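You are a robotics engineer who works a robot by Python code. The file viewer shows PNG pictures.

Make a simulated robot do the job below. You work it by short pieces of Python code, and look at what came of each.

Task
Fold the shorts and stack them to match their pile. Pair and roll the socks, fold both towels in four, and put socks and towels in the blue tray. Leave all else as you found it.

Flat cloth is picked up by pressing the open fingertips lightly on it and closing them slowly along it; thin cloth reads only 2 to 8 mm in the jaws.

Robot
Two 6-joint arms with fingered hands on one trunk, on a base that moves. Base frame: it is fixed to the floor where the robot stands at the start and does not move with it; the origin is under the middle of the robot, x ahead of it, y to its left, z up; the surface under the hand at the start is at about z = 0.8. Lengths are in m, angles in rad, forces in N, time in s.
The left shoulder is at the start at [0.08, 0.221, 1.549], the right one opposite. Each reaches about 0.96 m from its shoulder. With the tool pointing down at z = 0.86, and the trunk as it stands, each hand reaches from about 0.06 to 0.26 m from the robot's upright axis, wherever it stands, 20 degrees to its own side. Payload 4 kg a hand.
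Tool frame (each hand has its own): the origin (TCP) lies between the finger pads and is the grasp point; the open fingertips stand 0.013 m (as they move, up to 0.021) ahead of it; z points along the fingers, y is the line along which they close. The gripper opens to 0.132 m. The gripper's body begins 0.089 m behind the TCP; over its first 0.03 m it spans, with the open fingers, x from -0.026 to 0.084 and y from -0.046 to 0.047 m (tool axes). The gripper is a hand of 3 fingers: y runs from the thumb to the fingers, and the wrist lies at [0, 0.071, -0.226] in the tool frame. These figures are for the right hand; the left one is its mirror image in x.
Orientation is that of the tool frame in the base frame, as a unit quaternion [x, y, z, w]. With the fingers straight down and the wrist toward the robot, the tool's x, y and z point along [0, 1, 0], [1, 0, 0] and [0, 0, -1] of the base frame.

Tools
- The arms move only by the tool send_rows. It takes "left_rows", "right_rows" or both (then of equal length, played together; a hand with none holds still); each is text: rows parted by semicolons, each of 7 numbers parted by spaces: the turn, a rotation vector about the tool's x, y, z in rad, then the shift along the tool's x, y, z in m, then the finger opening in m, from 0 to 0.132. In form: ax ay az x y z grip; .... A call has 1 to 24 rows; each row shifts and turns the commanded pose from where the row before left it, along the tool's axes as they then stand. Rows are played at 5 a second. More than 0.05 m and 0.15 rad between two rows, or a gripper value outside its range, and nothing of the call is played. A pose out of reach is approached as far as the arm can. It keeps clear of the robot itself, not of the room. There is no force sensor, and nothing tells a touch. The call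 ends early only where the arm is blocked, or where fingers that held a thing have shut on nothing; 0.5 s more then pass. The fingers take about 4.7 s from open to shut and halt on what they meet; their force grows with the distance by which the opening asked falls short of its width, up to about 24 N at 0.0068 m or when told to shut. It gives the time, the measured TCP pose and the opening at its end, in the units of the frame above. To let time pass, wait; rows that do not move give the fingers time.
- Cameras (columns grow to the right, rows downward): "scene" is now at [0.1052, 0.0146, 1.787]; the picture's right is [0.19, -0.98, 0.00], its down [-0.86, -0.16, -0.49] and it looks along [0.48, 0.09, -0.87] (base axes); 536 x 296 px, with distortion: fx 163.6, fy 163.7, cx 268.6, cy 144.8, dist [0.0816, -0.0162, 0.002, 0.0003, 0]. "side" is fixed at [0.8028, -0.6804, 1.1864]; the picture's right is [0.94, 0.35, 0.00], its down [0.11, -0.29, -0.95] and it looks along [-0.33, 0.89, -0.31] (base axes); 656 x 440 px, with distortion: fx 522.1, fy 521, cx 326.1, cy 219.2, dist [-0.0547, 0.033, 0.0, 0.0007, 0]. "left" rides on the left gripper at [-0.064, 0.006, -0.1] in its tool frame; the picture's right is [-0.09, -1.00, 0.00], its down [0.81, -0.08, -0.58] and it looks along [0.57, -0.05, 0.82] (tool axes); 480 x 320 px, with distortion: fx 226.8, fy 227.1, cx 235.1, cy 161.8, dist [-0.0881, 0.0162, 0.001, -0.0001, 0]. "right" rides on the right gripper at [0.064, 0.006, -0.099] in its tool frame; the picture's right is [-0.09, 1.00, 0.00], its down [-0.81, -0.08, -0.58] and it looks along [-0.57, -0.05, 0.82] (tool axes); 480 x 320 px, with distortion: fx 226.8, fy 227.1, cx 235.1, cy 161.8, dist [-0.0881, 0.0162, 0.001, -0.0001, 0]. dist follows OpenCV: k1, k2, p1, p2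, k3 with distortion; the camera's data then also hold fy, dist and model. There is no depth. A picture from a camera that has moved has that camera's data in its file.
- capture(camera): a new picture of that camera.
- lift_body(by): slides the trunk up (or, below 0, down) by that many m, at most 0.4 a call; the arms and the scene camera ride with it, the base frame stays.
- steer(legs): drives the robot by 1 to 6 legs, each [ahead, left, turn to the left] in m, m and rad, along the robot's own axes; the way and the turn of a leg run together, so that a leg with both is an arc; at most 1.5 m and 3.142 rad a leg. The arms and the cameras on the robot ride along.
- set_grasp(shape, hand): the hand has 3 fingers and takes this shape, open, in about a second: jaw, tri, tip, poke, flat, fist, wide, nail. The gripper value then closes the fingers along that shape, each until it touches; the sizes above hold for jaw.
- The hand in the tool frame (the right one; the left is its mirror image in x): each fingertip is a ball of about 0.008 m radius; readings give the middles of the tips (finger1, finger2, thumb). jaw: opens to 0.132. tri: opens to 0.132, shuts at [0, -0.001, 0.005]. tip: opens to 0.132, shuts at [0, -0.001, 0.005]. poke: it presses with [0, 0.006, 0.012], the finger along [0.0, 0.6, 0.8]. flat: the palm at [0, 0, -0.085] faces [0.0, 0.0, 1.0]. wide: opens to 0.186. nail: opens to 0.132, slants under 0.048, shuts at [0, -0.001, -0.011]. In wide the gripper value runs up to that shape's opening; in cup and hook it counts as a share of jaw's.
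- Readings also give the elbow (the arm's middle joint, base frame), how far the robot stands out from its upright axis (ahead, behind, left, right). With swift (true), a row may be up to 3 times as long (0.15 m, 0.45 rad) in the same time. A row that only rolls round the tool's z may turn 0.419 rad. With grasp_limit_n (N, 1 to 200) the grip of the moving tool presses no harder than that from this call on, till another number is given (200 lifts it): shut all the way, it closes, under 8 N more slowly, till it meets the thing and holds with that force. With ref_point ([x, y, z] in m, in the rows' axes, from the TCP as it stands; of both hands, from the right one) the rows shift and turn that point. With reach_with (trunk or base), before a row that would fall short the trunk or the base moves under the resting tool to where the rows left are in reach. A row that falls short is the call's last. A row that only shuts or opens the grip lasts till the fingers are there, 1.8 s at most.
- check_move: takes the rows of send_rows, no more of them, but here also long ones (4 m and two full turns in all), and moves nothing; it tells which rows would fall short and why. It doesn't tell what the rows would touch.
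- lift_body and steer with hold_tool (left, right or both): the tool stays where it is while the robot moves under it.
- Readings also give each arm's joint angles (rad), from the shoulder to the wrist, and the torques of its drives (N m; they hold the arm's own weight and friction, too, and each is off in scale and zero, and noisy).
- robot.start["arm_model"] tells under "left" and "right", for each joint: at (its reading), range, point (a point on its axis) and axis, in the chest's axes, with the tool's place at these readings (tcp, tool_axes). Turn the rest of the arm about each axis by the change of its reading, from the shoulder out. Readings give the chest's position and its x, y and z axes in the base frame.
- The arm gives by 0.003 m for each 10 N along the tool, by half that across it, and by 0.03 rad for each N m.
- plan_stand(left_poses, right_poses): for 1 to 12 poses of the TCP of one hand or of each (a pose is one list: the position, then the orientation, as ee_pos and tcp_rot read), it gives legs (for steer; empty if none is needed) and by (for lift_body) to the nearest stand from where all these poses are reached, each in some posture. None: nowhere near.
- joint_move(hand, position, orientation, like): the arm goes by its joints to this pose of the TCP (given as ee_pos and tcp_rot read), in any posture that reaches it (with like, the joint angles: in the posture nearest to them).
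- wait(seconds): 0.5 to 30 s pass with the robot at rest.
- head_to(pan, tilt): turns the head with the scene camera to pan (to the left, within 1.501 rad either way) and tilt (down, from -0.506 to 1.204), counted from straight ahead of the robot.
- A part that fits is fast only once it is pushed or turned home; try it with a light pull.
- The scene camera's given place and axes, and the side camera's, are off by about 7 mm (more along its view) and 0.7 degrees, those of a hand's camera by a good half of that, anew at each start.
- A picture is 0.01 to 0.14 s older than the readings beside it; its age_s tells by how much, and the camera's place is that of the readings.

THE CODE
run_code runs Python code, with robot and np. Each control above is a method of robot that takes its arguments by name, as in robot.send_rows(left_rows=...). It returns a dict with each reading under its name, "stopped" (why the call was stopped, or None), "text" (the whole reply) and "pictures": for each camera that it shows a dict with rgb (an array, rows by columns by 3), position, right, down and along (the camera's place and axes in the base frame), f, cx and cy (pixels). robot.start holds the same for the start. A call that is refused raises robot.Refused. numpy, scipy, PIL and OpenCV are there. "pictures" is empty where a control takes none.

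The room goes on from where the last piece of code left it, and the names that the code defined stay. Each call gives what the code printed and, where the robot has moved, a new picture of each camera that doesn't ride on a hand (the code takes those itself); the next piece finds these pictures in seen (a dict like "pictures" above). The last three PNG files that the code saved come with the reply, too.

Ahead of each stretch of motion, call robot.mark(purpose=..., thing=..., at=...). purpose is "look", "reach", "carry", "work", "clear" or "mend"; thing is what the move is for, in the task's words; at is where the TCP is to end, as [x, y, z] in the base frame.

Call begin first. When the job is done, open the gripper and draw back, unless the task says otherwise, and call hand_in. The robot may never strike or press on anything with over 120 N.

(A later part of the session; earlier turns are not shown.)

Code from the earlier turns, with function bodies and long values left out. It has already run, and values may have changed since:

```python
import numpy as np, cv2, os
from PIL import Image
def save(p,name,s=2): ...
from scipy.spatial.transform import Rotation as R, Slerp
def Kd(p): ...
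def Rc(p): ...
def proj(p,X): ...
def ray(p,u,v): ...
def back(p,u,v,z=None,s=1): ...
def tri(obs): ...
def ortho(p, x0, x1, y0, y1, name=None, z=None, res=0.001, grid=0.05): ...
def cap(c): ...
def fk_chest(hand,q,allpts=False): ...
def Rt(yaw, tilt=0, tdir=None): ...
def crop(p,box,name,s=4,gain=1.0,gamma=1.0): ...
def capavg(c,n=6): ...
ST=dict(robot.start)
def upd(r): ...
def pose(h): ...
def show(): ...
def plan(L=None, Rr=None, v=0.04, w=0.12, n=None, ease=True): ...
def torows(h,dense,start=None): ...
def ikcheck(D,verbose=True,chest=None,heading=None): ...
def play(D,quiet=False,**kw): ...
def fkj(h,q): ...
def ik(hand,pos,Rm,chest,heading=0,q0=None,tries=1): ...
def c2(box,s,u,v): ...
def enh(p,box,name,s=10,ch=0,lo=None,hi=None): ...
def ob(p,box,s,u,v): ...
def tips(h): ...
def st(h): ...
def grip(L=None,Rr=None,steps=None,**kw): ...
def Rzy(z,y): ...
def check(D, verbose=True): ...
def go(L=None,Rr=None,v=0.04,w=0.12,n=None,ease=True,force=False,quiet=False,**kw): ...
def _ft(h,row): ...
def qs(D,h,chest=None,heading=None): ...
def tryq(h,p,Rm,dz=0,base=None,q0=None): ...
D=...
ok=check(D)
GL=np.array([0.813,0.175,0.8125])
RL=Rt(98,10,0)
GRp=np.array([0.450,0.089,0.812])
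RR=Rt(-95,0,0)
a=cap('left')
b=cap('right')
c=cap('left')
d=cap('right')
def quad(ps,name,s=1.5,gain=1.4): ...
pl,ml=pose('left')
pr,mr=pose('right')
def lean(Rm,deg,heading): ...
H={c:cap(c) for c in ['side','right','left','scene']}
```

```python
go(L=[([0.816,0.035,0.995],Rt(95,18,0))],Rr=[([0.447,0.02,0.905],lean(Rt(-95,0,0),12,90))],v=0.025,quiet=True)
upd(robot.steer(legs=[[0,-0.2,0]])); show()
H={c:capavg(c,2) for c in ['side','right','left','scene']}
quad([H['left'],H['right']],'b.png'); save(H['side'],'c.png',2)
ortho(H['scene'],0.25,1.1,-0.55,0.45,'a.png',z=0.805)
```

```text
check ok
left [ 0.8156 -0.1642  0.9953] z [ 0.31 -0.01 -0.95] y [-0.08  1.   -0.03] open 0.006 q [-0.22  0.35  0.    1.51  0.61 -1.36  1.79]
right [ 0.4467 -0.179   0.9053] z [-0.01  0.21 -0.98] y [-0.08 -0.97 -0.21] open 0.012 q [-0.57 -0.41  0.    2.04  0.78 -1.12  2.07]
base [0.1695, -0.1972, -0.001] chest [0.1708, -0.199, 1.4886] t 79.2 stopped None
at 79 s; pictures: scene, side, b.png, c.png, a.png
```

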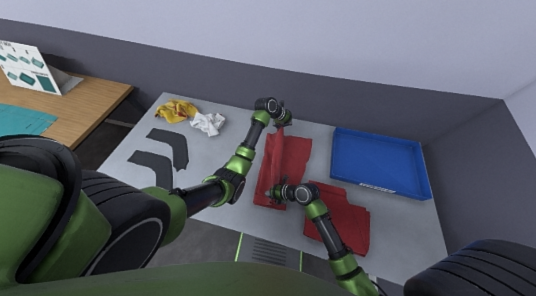

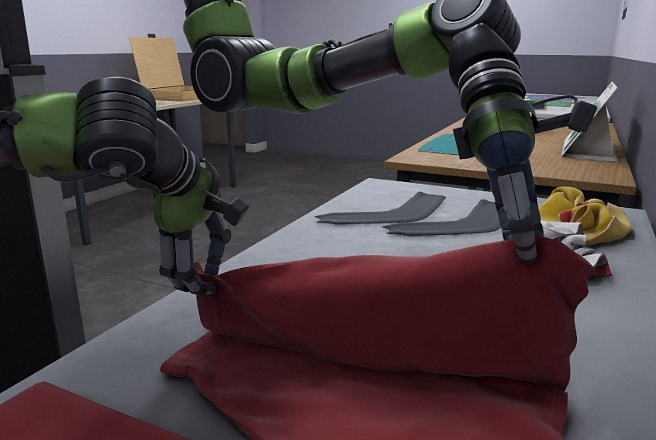

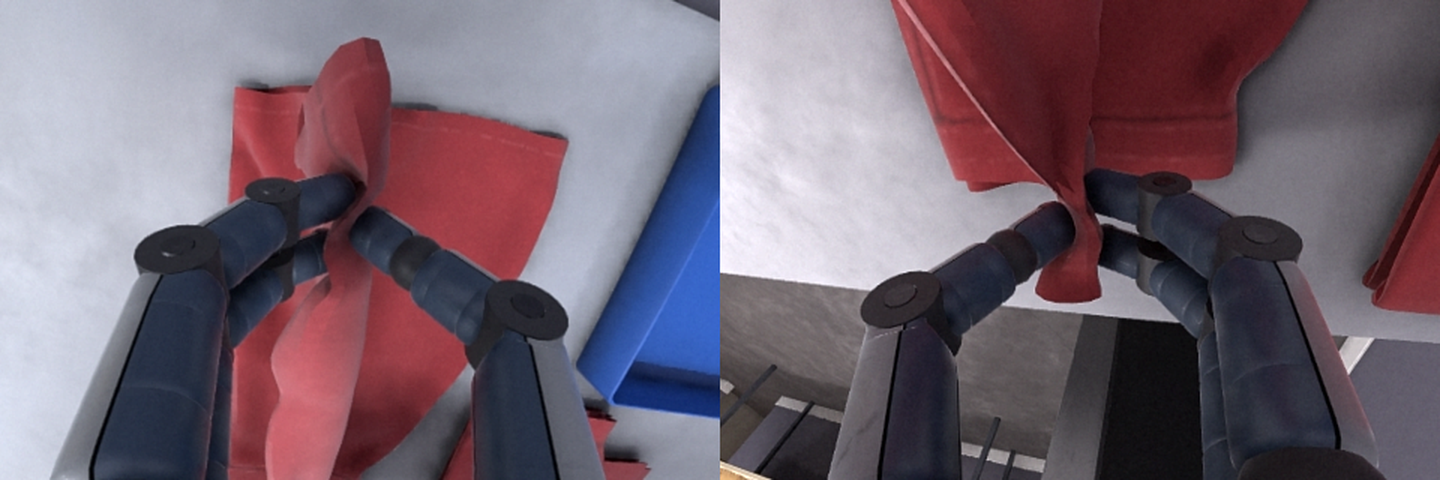

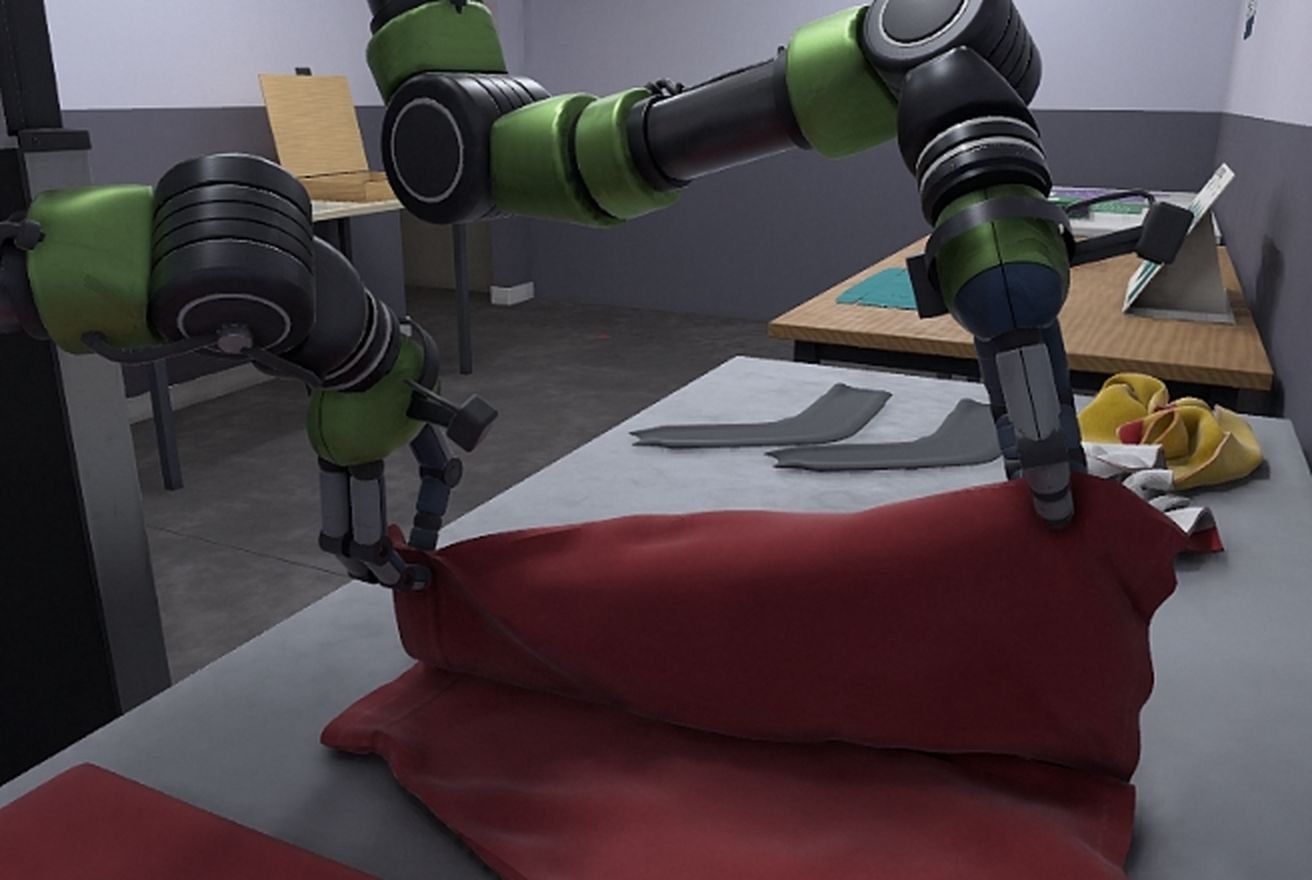

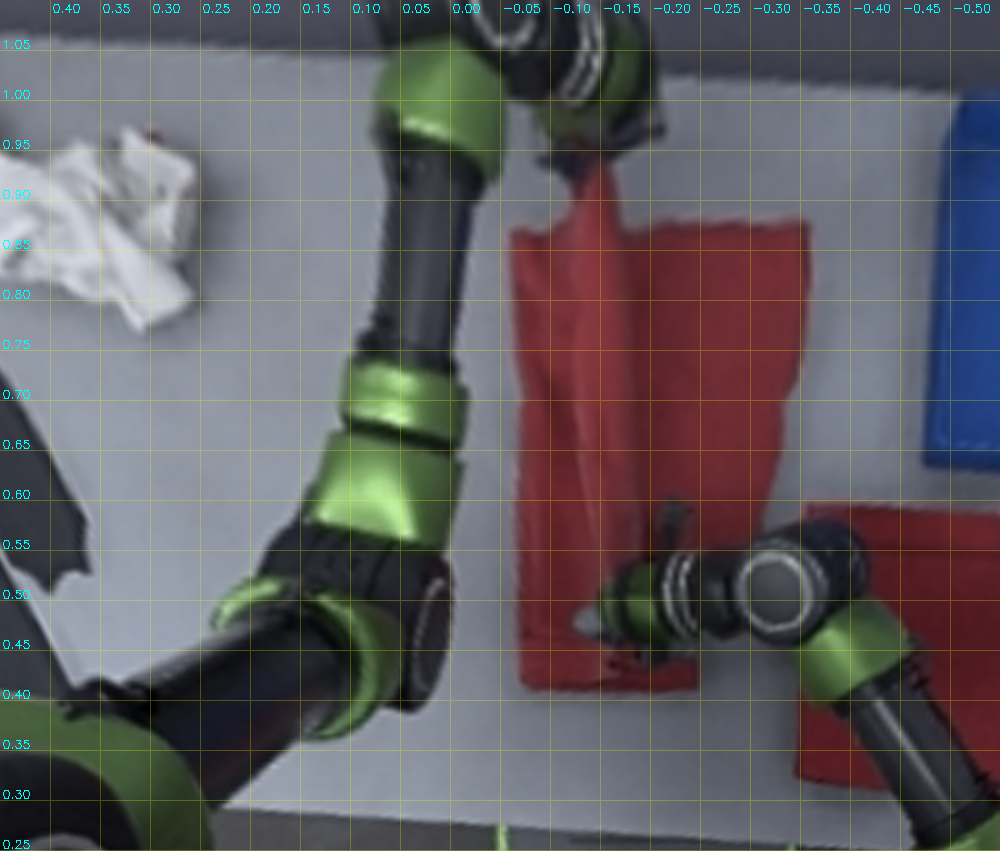

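```python
print('waist R',back(H['right'],1233-720,172,0.808,1.5),'spine',back(H['right'],968-720,190,0.808,1.5))
print('hem R',back(H['left'],568,140,0.806,1.5),back(H['left'],550,215,0.806,1.5),back(H['left'],527,270,0.806,1.5),'inseam',back(H['left'],236,87,0.808,1.5))
upd(robot.steer(legs=[[0,-0.14,0]],hold_tool='both')); show()
RLe=lean(Rt(95,20,0),25,90); RRe=lean(Rt(-95,0,0),30,90)
D=plan(L=[([0.817,-0.265,0.92],lean(Rt(95,20,0),15,90)),([0.817,-0.32,0.85],RLe),([0.817,-0.33,0.83],RLe)],Rr=[([0.447,-0.208,0.87],lean(Rt(-95,0,0),22,90)),([0.447,-0.227,0.84],RRe),([0.447,-0.232,0.83],RRe)],v=0.025)
ikcheck(D); ok=check(D)
```

```text
waist R [ 0.41655554 -0.24719994  0.808     ] spine [ 0.41607561 -0.07418663  0.808     ]
hem R [ 0.88123916 -0.36728341  0.806     ] [ 0.80991983 -0.37259364  0.806     ] [ 0.75091334 -0.36718023  0.806     ] inseam [ 0.87199151 -0.06896963  0.808     ]
left [ 0.8153 -0.1608  0.9953] z [ 0.31 -0.01 -0.95] y [-0.08  1.   -0.03] open 0.006 q [ 0.06  0.32  0.    1.56  0.72 -1.54  1.59]
right [ 0.4468 -0.1759  0.9056] z [-0.01  0.22 -0.98] y [-0.08 -0.97 -0.21] open 0.012 q [-0.94 -0.15  0.    1.83  0.56 -0.93  2.44]
base [0.1735, -0.3377, -0.003] chest [0.1708, -0.336, 1.4886] t 82.8 stopped None
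left rows 11 bad [] margin 0.50 (5, 0) maxstep 0.16 end q [-0.45  0.55  0.    0.71  0.16 -0.85  1.83]
right rows 11 bad [] margin 0.60 (6, 0) maxstep 0.11 end q [-0.67 -0.29  0.    1.59  1.34 -0.81  1.57]
check ok
at 83 s; pictures: scene, side
```

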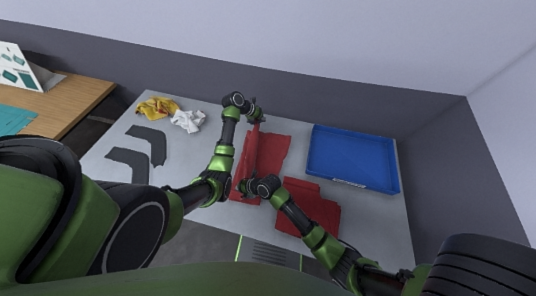

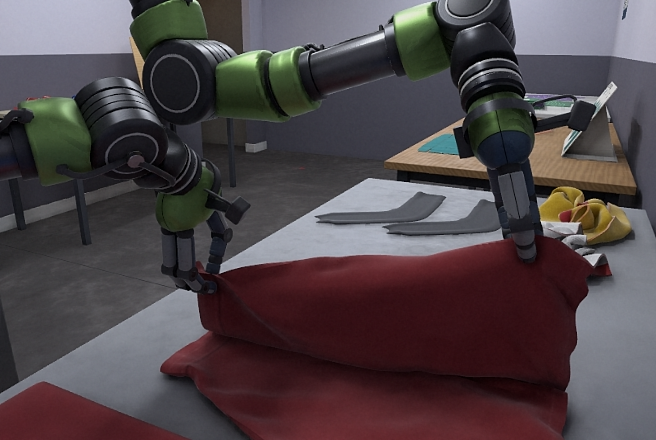

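```python
go(L=[([0.817,-0.26,0.92],lean(Rt(95,20,0),15,90)),([0.818,-0.315,0.85],RLe),([0.818,-0.324,0.832],RLe)],Rr=[([0.447,-0.195,0.872],lean(Rt(-95,0,0),22,90)),([0.447,-0.208,0.842],RRe),([0.447,-0.211,0.831],RRe)],v=0.025)
H={c:capavg(c,2) for c in ['side','right','left','scene']}
quad([H['left'],H['right']],'b.png'); save(H['side'],'c.png',2)
ortho(H['scene'],0.25,1.1,-0.7,0.2,'a.png',z=0.805)
```

```text
left rows 11 bad [] margin 0.50 (5, 0) maxstep 0.15 end q [-0.44  0.54  0.    0.74  0.16 -0.86  1.82]
right rows 11 bad [] margin 0.60 (6, 0) maxstep 0.11 end q [-0.73 -0.26  0.    1.57  1.34 -0.75  1.6 ]
check ok
left err [-0.0007 -0.0013  0.    ] rot 0.002
right err [ 0.0001 -0.0014  0.0003] rot 0.006
left [ 0.8173 -0.3253  0.832 ] z [ 0.34  0.4  -0.85] y [-0.08  0.92  0.39] open 0.0056 q [-0.45  0.52  0.    0.78  0.16 -0.88  1.83]
right [ 0.4471 -0.2124  0.8313] z [-0.    0.5  -0.87] y [-0.09 -0.87 -0.49] open 0.012 q [-0.74 -0.27  0.    1.58  1.33 -0.74  1.62]
base [0.1735, -0.3376, -0.003] chest [0.1705, -0.3377, 1.4886] t 85.6 stopped None
at 86 s; pictures: scene, side, b.png, c.png, a.png
```

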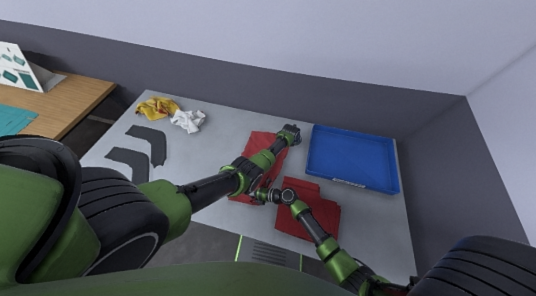

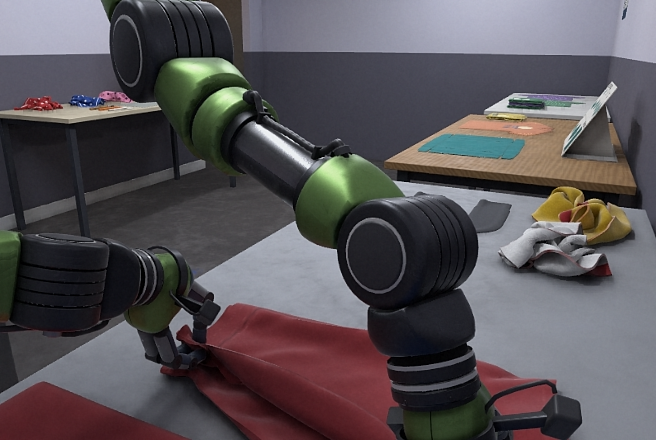

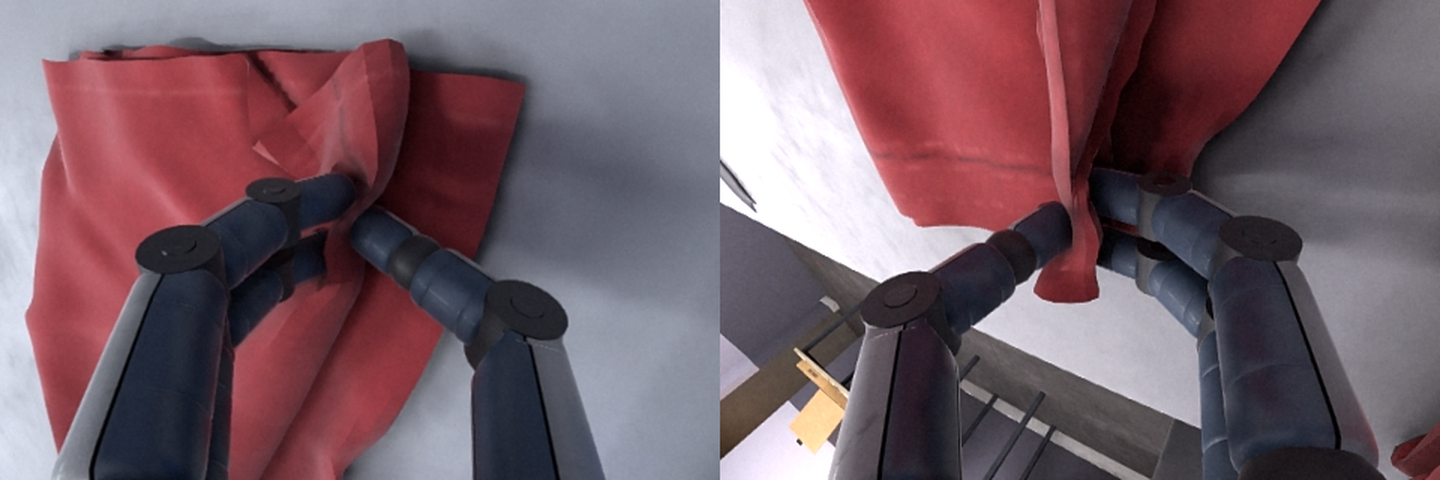

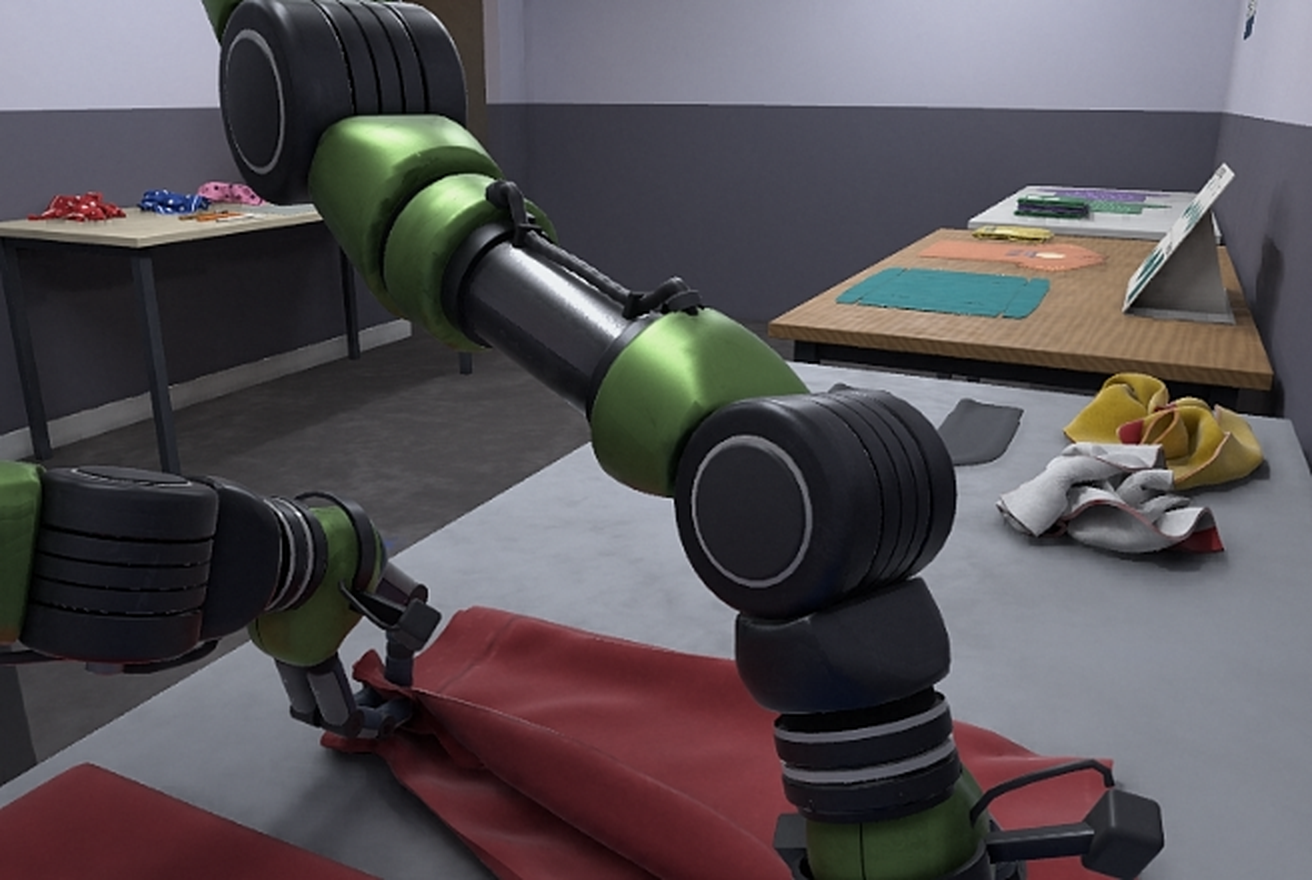

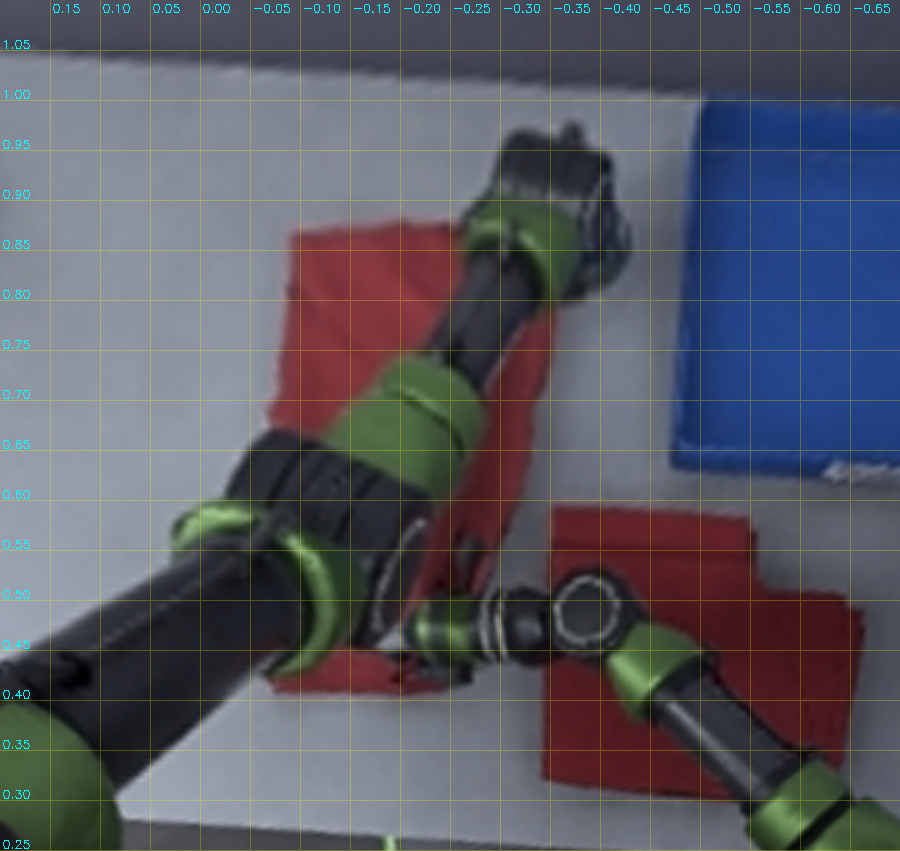

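```python
pl,ml=pose('left'); pr,mr=pose('right')
go(L=[(pl+[0,-0.016,0.002],ml)],Rr=[(pr+[0,-0.003,0.002],mr)],n=2,quiet=True)
robot.mark(purpose='clear',thing='shorts',at=[0.82,-0.37,0.9])
pl,ml=pose('left'); pr,mr=pose('right')
go(L=[(pl+[0,0,0.012],ml,0.05)],Rr=[(pr+[0,0,0.014],mr,0.05)],n=8,quiet=True)
show()
H={c:capavg(c,2) for c in ['side','right','left','scene']}
quad([H['left'],H['right']],'b.png'); save(H['side'],'c.png',2)
```

```text
check ok
check ok
left [ 0.8181 -0.3408  0.8468] z [ 0.34  0.39 -0.85] y [-0.08  0.92  0.39] open 0.0488 q [-0.47  0.52  0.    0.82  0.14 -0.92  1.87]
right [ 0.4467 -0.2151  0.8472] z [-0.    0.5  -0.87] y [-0.09 -0.86 -0.5 ] open 0.0492 q [-0.73 -0.29  0.    1.64  1.28 -0.76  1.68]
base [0.1735, -0.3376, -0.003] chest [0.1707, -0.3379, 1.4886] t 89.5 stopped None
at 89 s; pictures: scene, side, b.png, c.png
```

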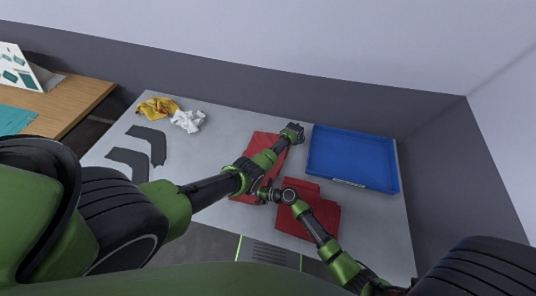

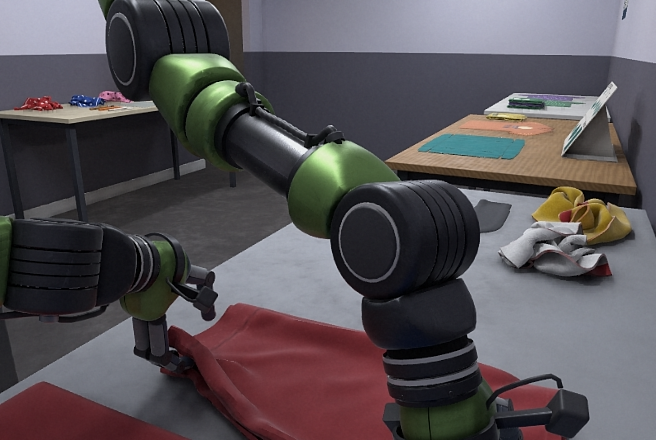

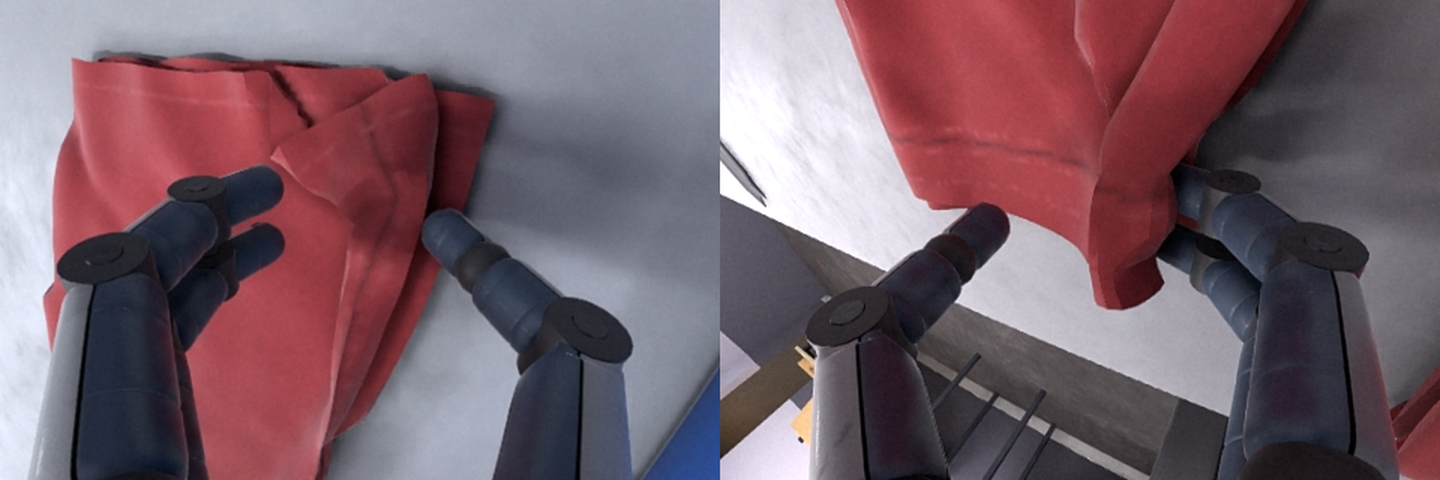

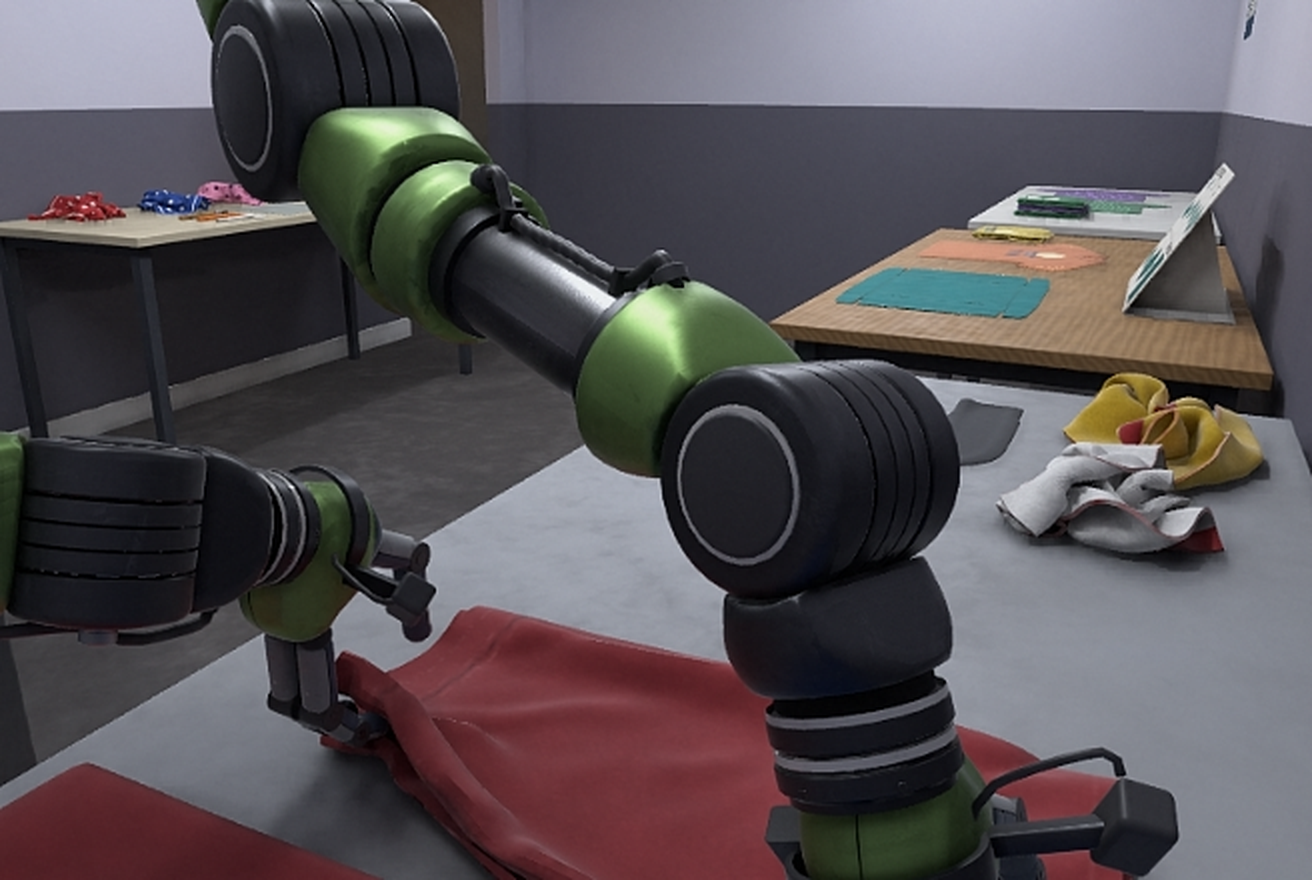

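```python
pl,ml=pose('left'); pr,mr=pose('right')
go(L=[(pl+[0.005,-0.012,0.02],ml),(pl+[0.02,0.0,0.06],Rt(95,20,0))],Rr=[(pr+[0,-0.04,0.008],mr),(pr+[0.02,-0.075,0.085],Rt(-100,15,0))],v=0.025)
H={c:capavg(c,2) for c in ['side','right','left','scene']}
quad([H['left'],H['right']],'b.png'); save(H['side'],'c.png',2)
ortho(H['left'],0.45,0.95,-0.45,0.0,'a.png',z=0.81,res=0.0005,grid=0.02)
```

```text
left rows 8 bad [] margin 0.76 (3, 0) maxstep 0.10 end q [-0.29  0.43  0.    1.11  0.65 -1.04  1.63]
right rows 8 bad [] margin 0.46 (6, 7) maxstep 0.24 end q [-0.93 -0.35  0.    2.1   0.17 -0.99  2.54]
check ok
left err [-0.0004  0.0002  0.    ] rot 0.004
right err [ 0.0004 -0.0005 -0.0005] rot 0.006
left [ 0.8377 -0.3406  0.9068] z [ 0.34  0.   -0.94] y [-0.08  1.   -0.03] open 0.0488 q [-0.3   0.42  0.    1.14  0.64 -1.05  1.64]
right [ 0.4671 -0.2906  0.9317] z [ 0.26 -0.   -0.97] y [-0.17 -0.98 -0.05] open 0.0492 q [-0.94 -0.36  0.    2.11  0.15 -0.98  2.56]
base [0.1736, -0.3376, -0.003] chest [0.1707, -0.3376, 1.4886] t 91.6 stopped None
at 92 s; pictures: scene, side, b.png, c.png, a.png
```

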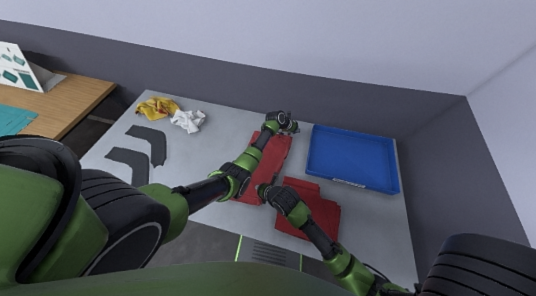

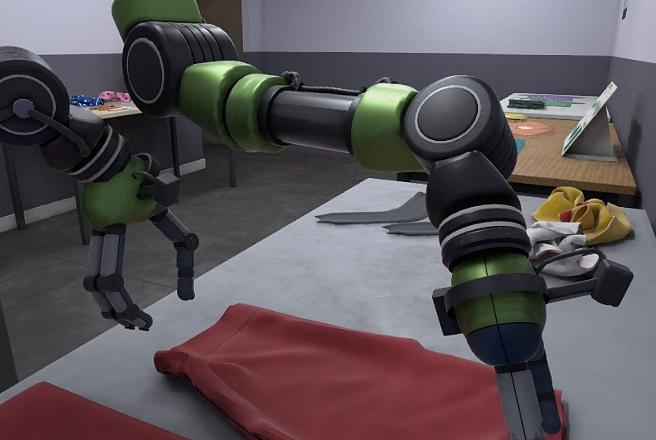

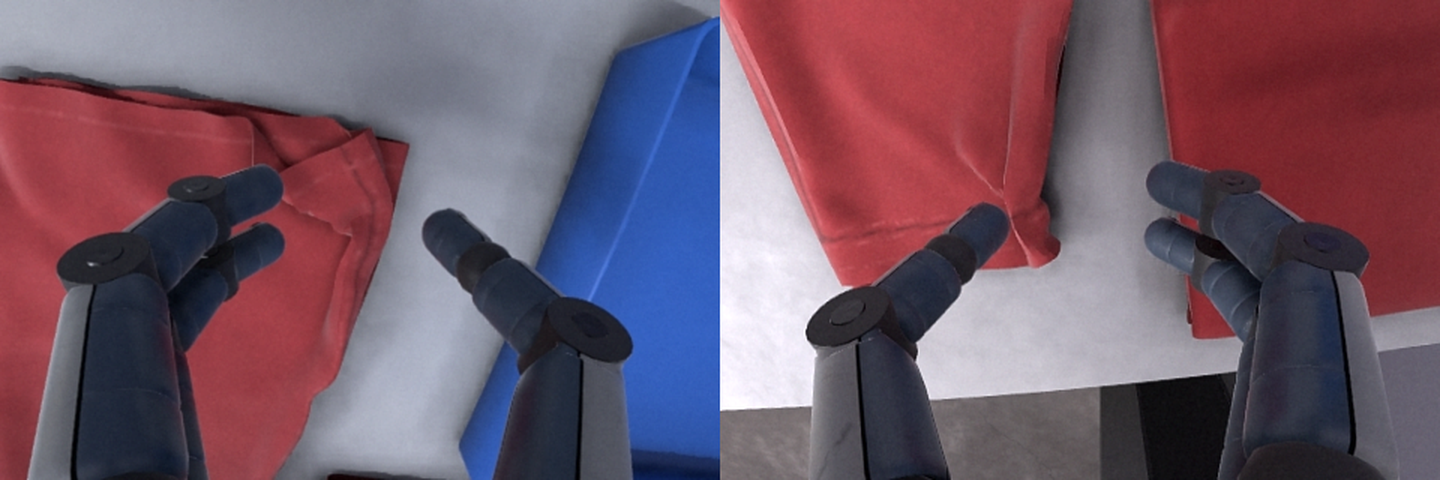

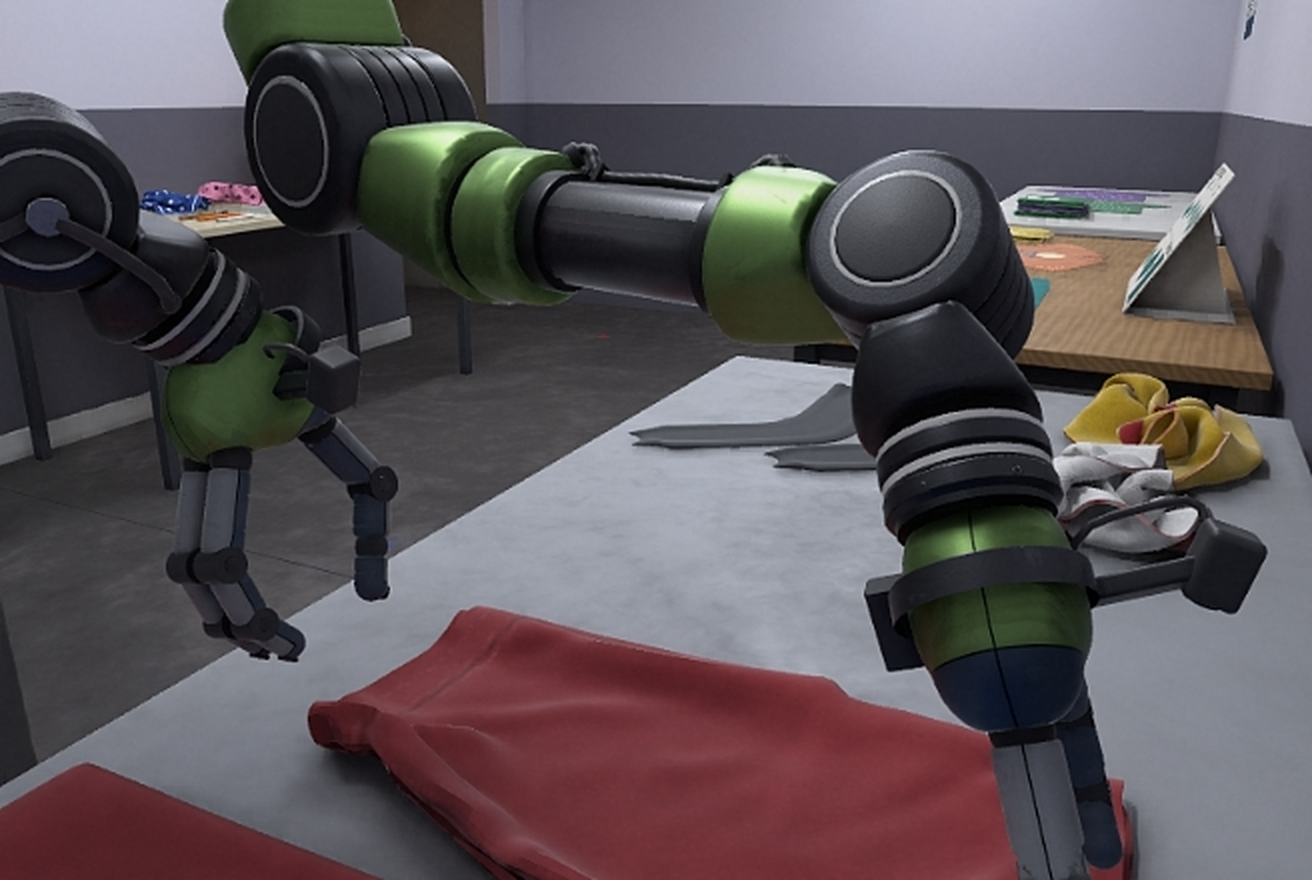

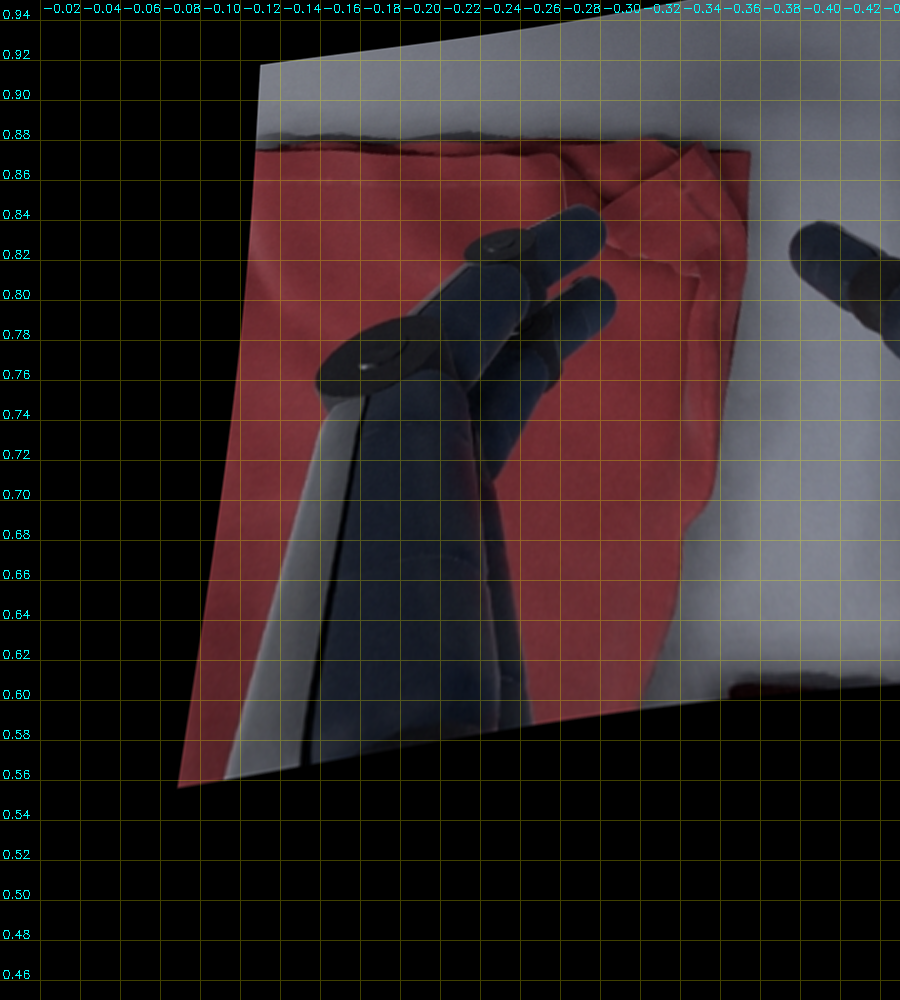

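```python
H={c:capavg(c,6) for c in ['side','right','left','scene']}
crop(H['left'],(130,50,290,290),'a.png',5.5,gain=1.6)
crop(H['right'],(120,0,260,200),'b.png',6,gain=1.6)
crop(H['side'],(140,290,340,440),'c.png',6,gain=1.8)
```

```text
at 92 s; pictures: a.png, b.png, c.png
```

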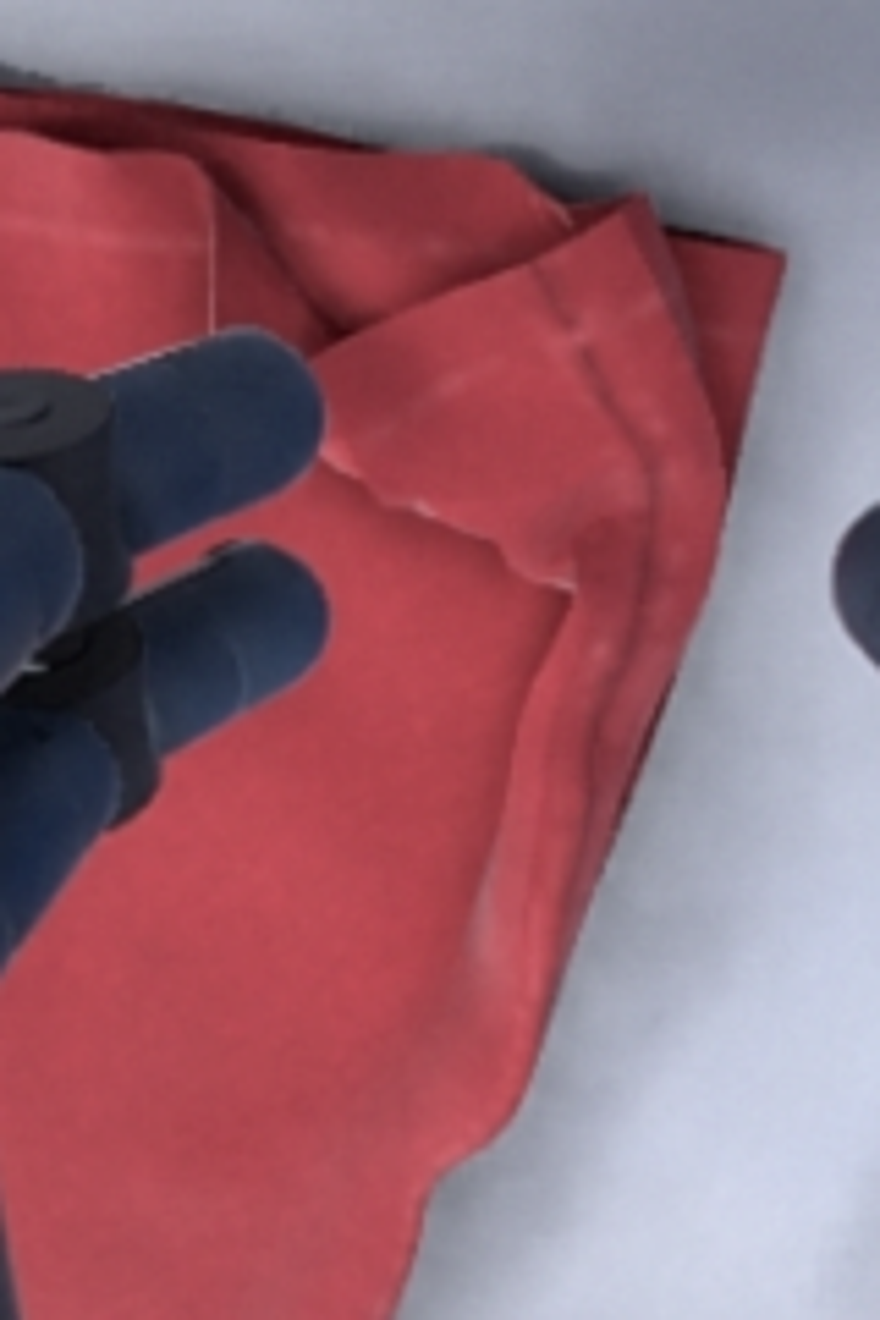

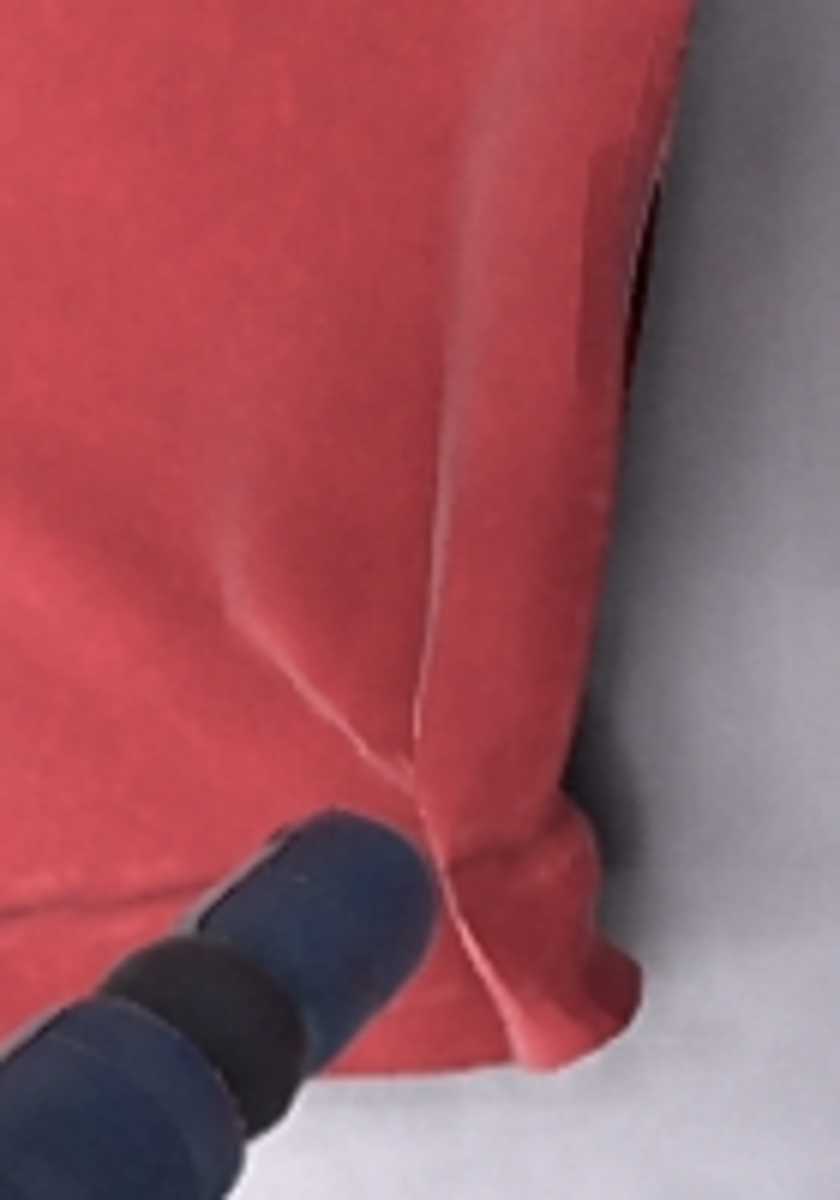

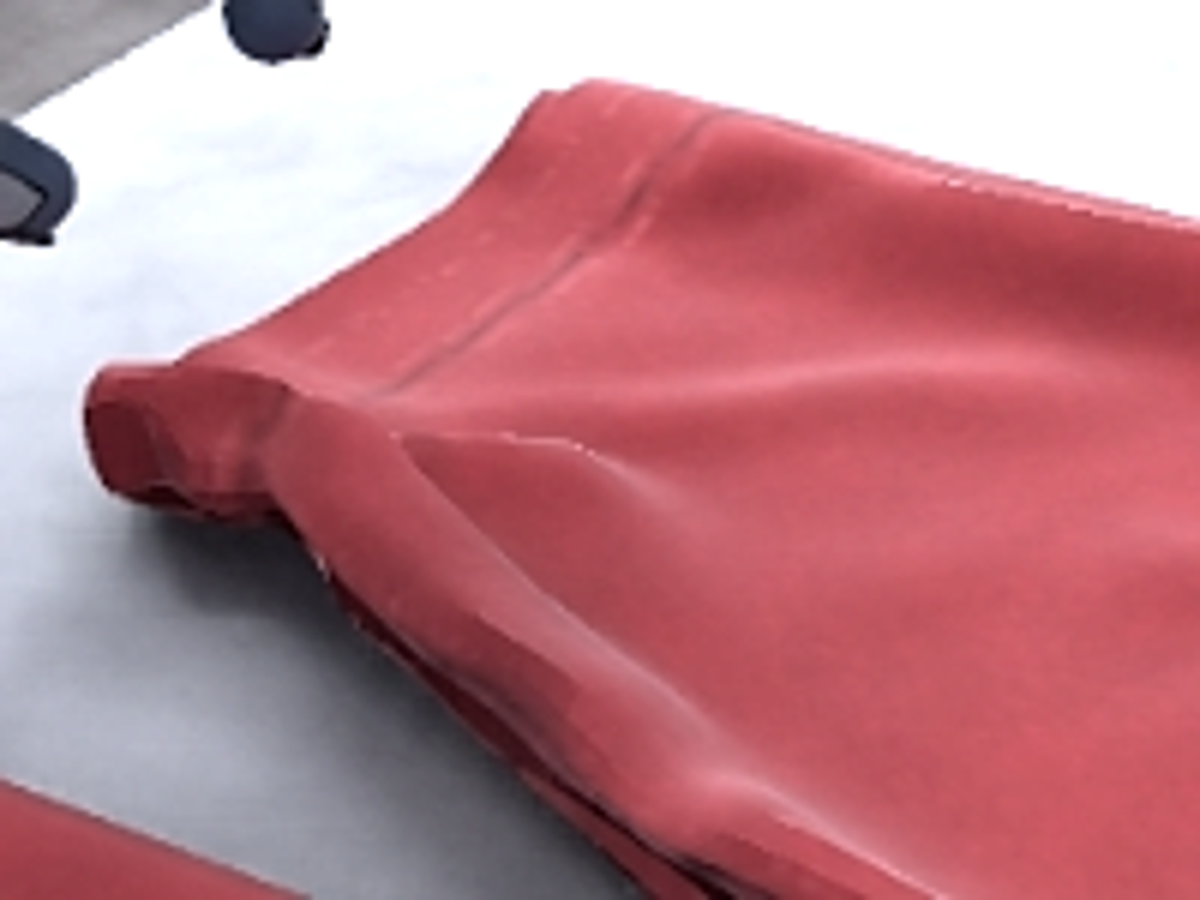

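```python
ch=np.array(ST['chest position'])
for yw in [160,170,150]:
  print(yw)
  q0=None
  for x,z,tl in [(0.435,0.88,0),(0.435,0.814,0),(0.47,0.92,0),(0.69,1.0,5),(0.88,0.92,12),(0.945,0.84,15),(0.945,0.84,25)]:
    print('  ',x,z,tl,tryq('left',[x,-0.18,z],Rt(yw,tl,0),q0=[0,0,0,1.5,0.3,-0.8,2.6]))
ortho(H['right'],0.35,0.62,-0.36,-0.03,'a.png',z=0.815,res=0.0004,grid=0.02)
```

```text
160
   0.435 0.88 0 (array([-0.3 , -0.69,  2.16,  0.05, -0.78,  3.  ]), 0.012)
   0.435 0.814 0 (array([-0.3 , -0.64,  1.94,  0.06, -0.61,  3.  ]), 0.01)
   0.47 0.92 0 (array([-0.24, -0.6 ,  2.25,  0.09, -0.95,  3.  ]), 0.001)
   0.69 1.0 5 (array([-0.11, -0.02,  2.  ,  0.16, -1.23,  2.89]), 0.0)
   0.88 0.92 12 (array([-0.07,  0.4 ,  1.19,  0.25, -0.72,  2.73]), 0.0)
   0.945 0.84 15 (array([-0.07,  0.8 ,  0.21,  1.29, -0.17,  1.63]), 0.01)
   0.945 0.84 25 (array([-0.07,  0.75,  0.21, -0.84,  0.21, -2.55]), 0.001)
170
   0.435 0.88 0 (array([-0.4 , -0.69,  2.16, -0.2 , -0.81, -2.83]), 0.0)
   0.435 0.814 0 (array([-0.4 , -0.63,  1.94, -0.24, -0.64, -2.77]), 0.0)
   0.47 0.92 0 (array([-0.31, -0.6 ,  2.25, -0.11, -0.95, -2.97]), 0.0)
   0.69 1.0 5 (array([-0.14, -0.02,  2.01,  0.02, -1.21,  3.  ]), 0.018)
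   0.88 0.92 12 (array([-0.1 ,  0.39,  1.19,  0.06, -0.69,  3.  ]), 0.004)
   0.945 0.84 15 (array([-0.09,  0.8 ,  0.21,  0.92, -0.05,  2.14]), 0.009)
   0.945 0.84 25 (array([-0.09,  0.66,  0.4 ,  2.43, -0.07,  0.61]), 0.005)
150
   0.435 0.88 0 (array([-0.21, -0.68,  2.16,  0.28, -0.83,  2.71]), 0.0)
   0.435 0.814 0 (array([-0.21, -0.63,  1.94,  0.33, -0.67,  2.64]), 0.0)
   0.47 0.92 0 (array([-0.16, -0.6 ,  2.24,  0.27, -1.  ,  2.71]), 0.0)
   0.69 1.0 5 (array([-0.07, -0.  ,  1.99,  0.29, -1.27,  2.7 ]), 0.0)
   0.88 0.92 12 (array([-0.05,  0.41,  1.17,  0.42, -0.78,  2.46]), 0.0)
   0.945 0.84 15 (array([-0.05,  0.88,  0.06,  1.44, -0.25,  1.32]), 0.013)
   0.945 0.84 25 (array([-0.05,  0.76,  0.21, -1.22,  0.3 , -2.32]), 0.002)
at 92 s; pictures: a.png
```

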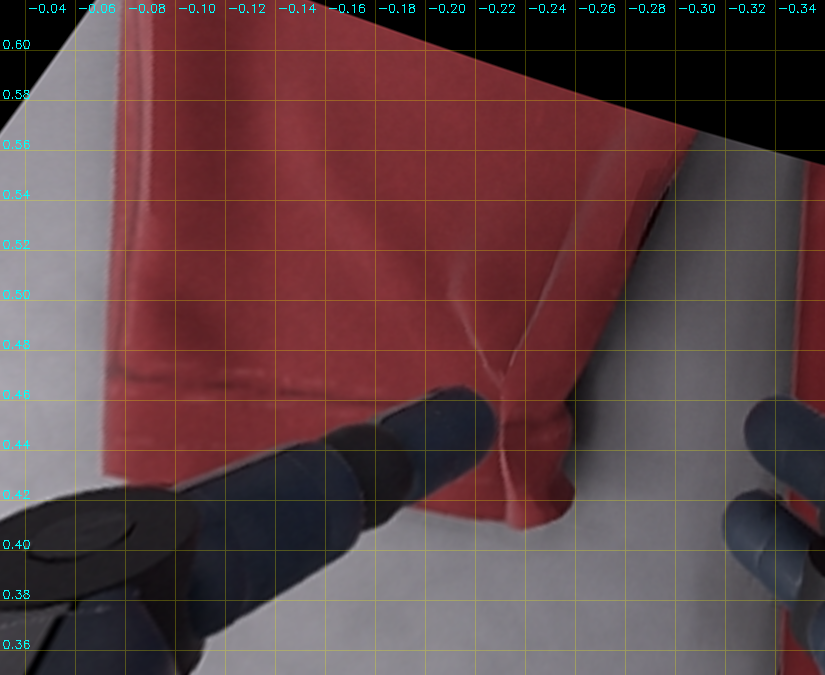

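```python
RW=Rt(155,0,0)
D=plan(L=[([0.62,-0.22,0.95],Rt(128,8,0)),([0.438,-0.175,0.915],RW,0.04)],Rr=[([0.48,-0.40,0.97],Rt(-100,18,0)),([0.49,-0.45,0.99],Rt(-100,20,0))])
ikcheck(D); ok=check(D)
if ok:
    robot.mark(purpose='reach',thing='waistband of the shorts',at=[0.435,-0.175,0.813])
    play(D,quiet=True)
    upd(robot.lift_body(by=-0.055)); show()
    H={c:capavg(c,3) for c in ['side','right','left','scene']}
    quad([H['left'],H['right']],'b.png')
    ortho(H['scene'],0.25,1.1,-0.7,0.2,'a.png',z=0.81)
    ortho(H['left'],0.35,0.55,-0.30,-0.03,'c.png',z=0.81,res=0.0004,grid=0.02)
```

```text
left rows 13 bad [] margin 0.15 (6, 12) maxstep 0.18 end q [-0.21 -0.7   0.    2.27  0.19 -0.9   2.85]
right rows 13 bad [] margin 0.17 (3, 12) maxstep 0.07 end q [-0.26 -0.6   0.    2.4   0.59 -1.22  1.83]
check ok
left [ 0.4378 -0.1758  0.8584] z [ 0. -0. -1.] y [-0.91  0.43 -0.  ] open 0.04 q [-0.22 -0.7   0.    2.27  0.18 -0.88  2.87]
right [ 0.4899 -0.449   0.936 ] z [ 0.34  0.01 -0.94] y [-0.16 -0.98 -0.06] open 0.0492 q [-0.24 -0.61  0.    2.4   0.6  -1.22  1.82]
base [0.1736, -0.3377, -0.003] chest [0.1678, -0.3372, 1.4335] t 96.5 stopped None
at 97 s; pictures: scene, side, b.png, a.png, c.png
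```

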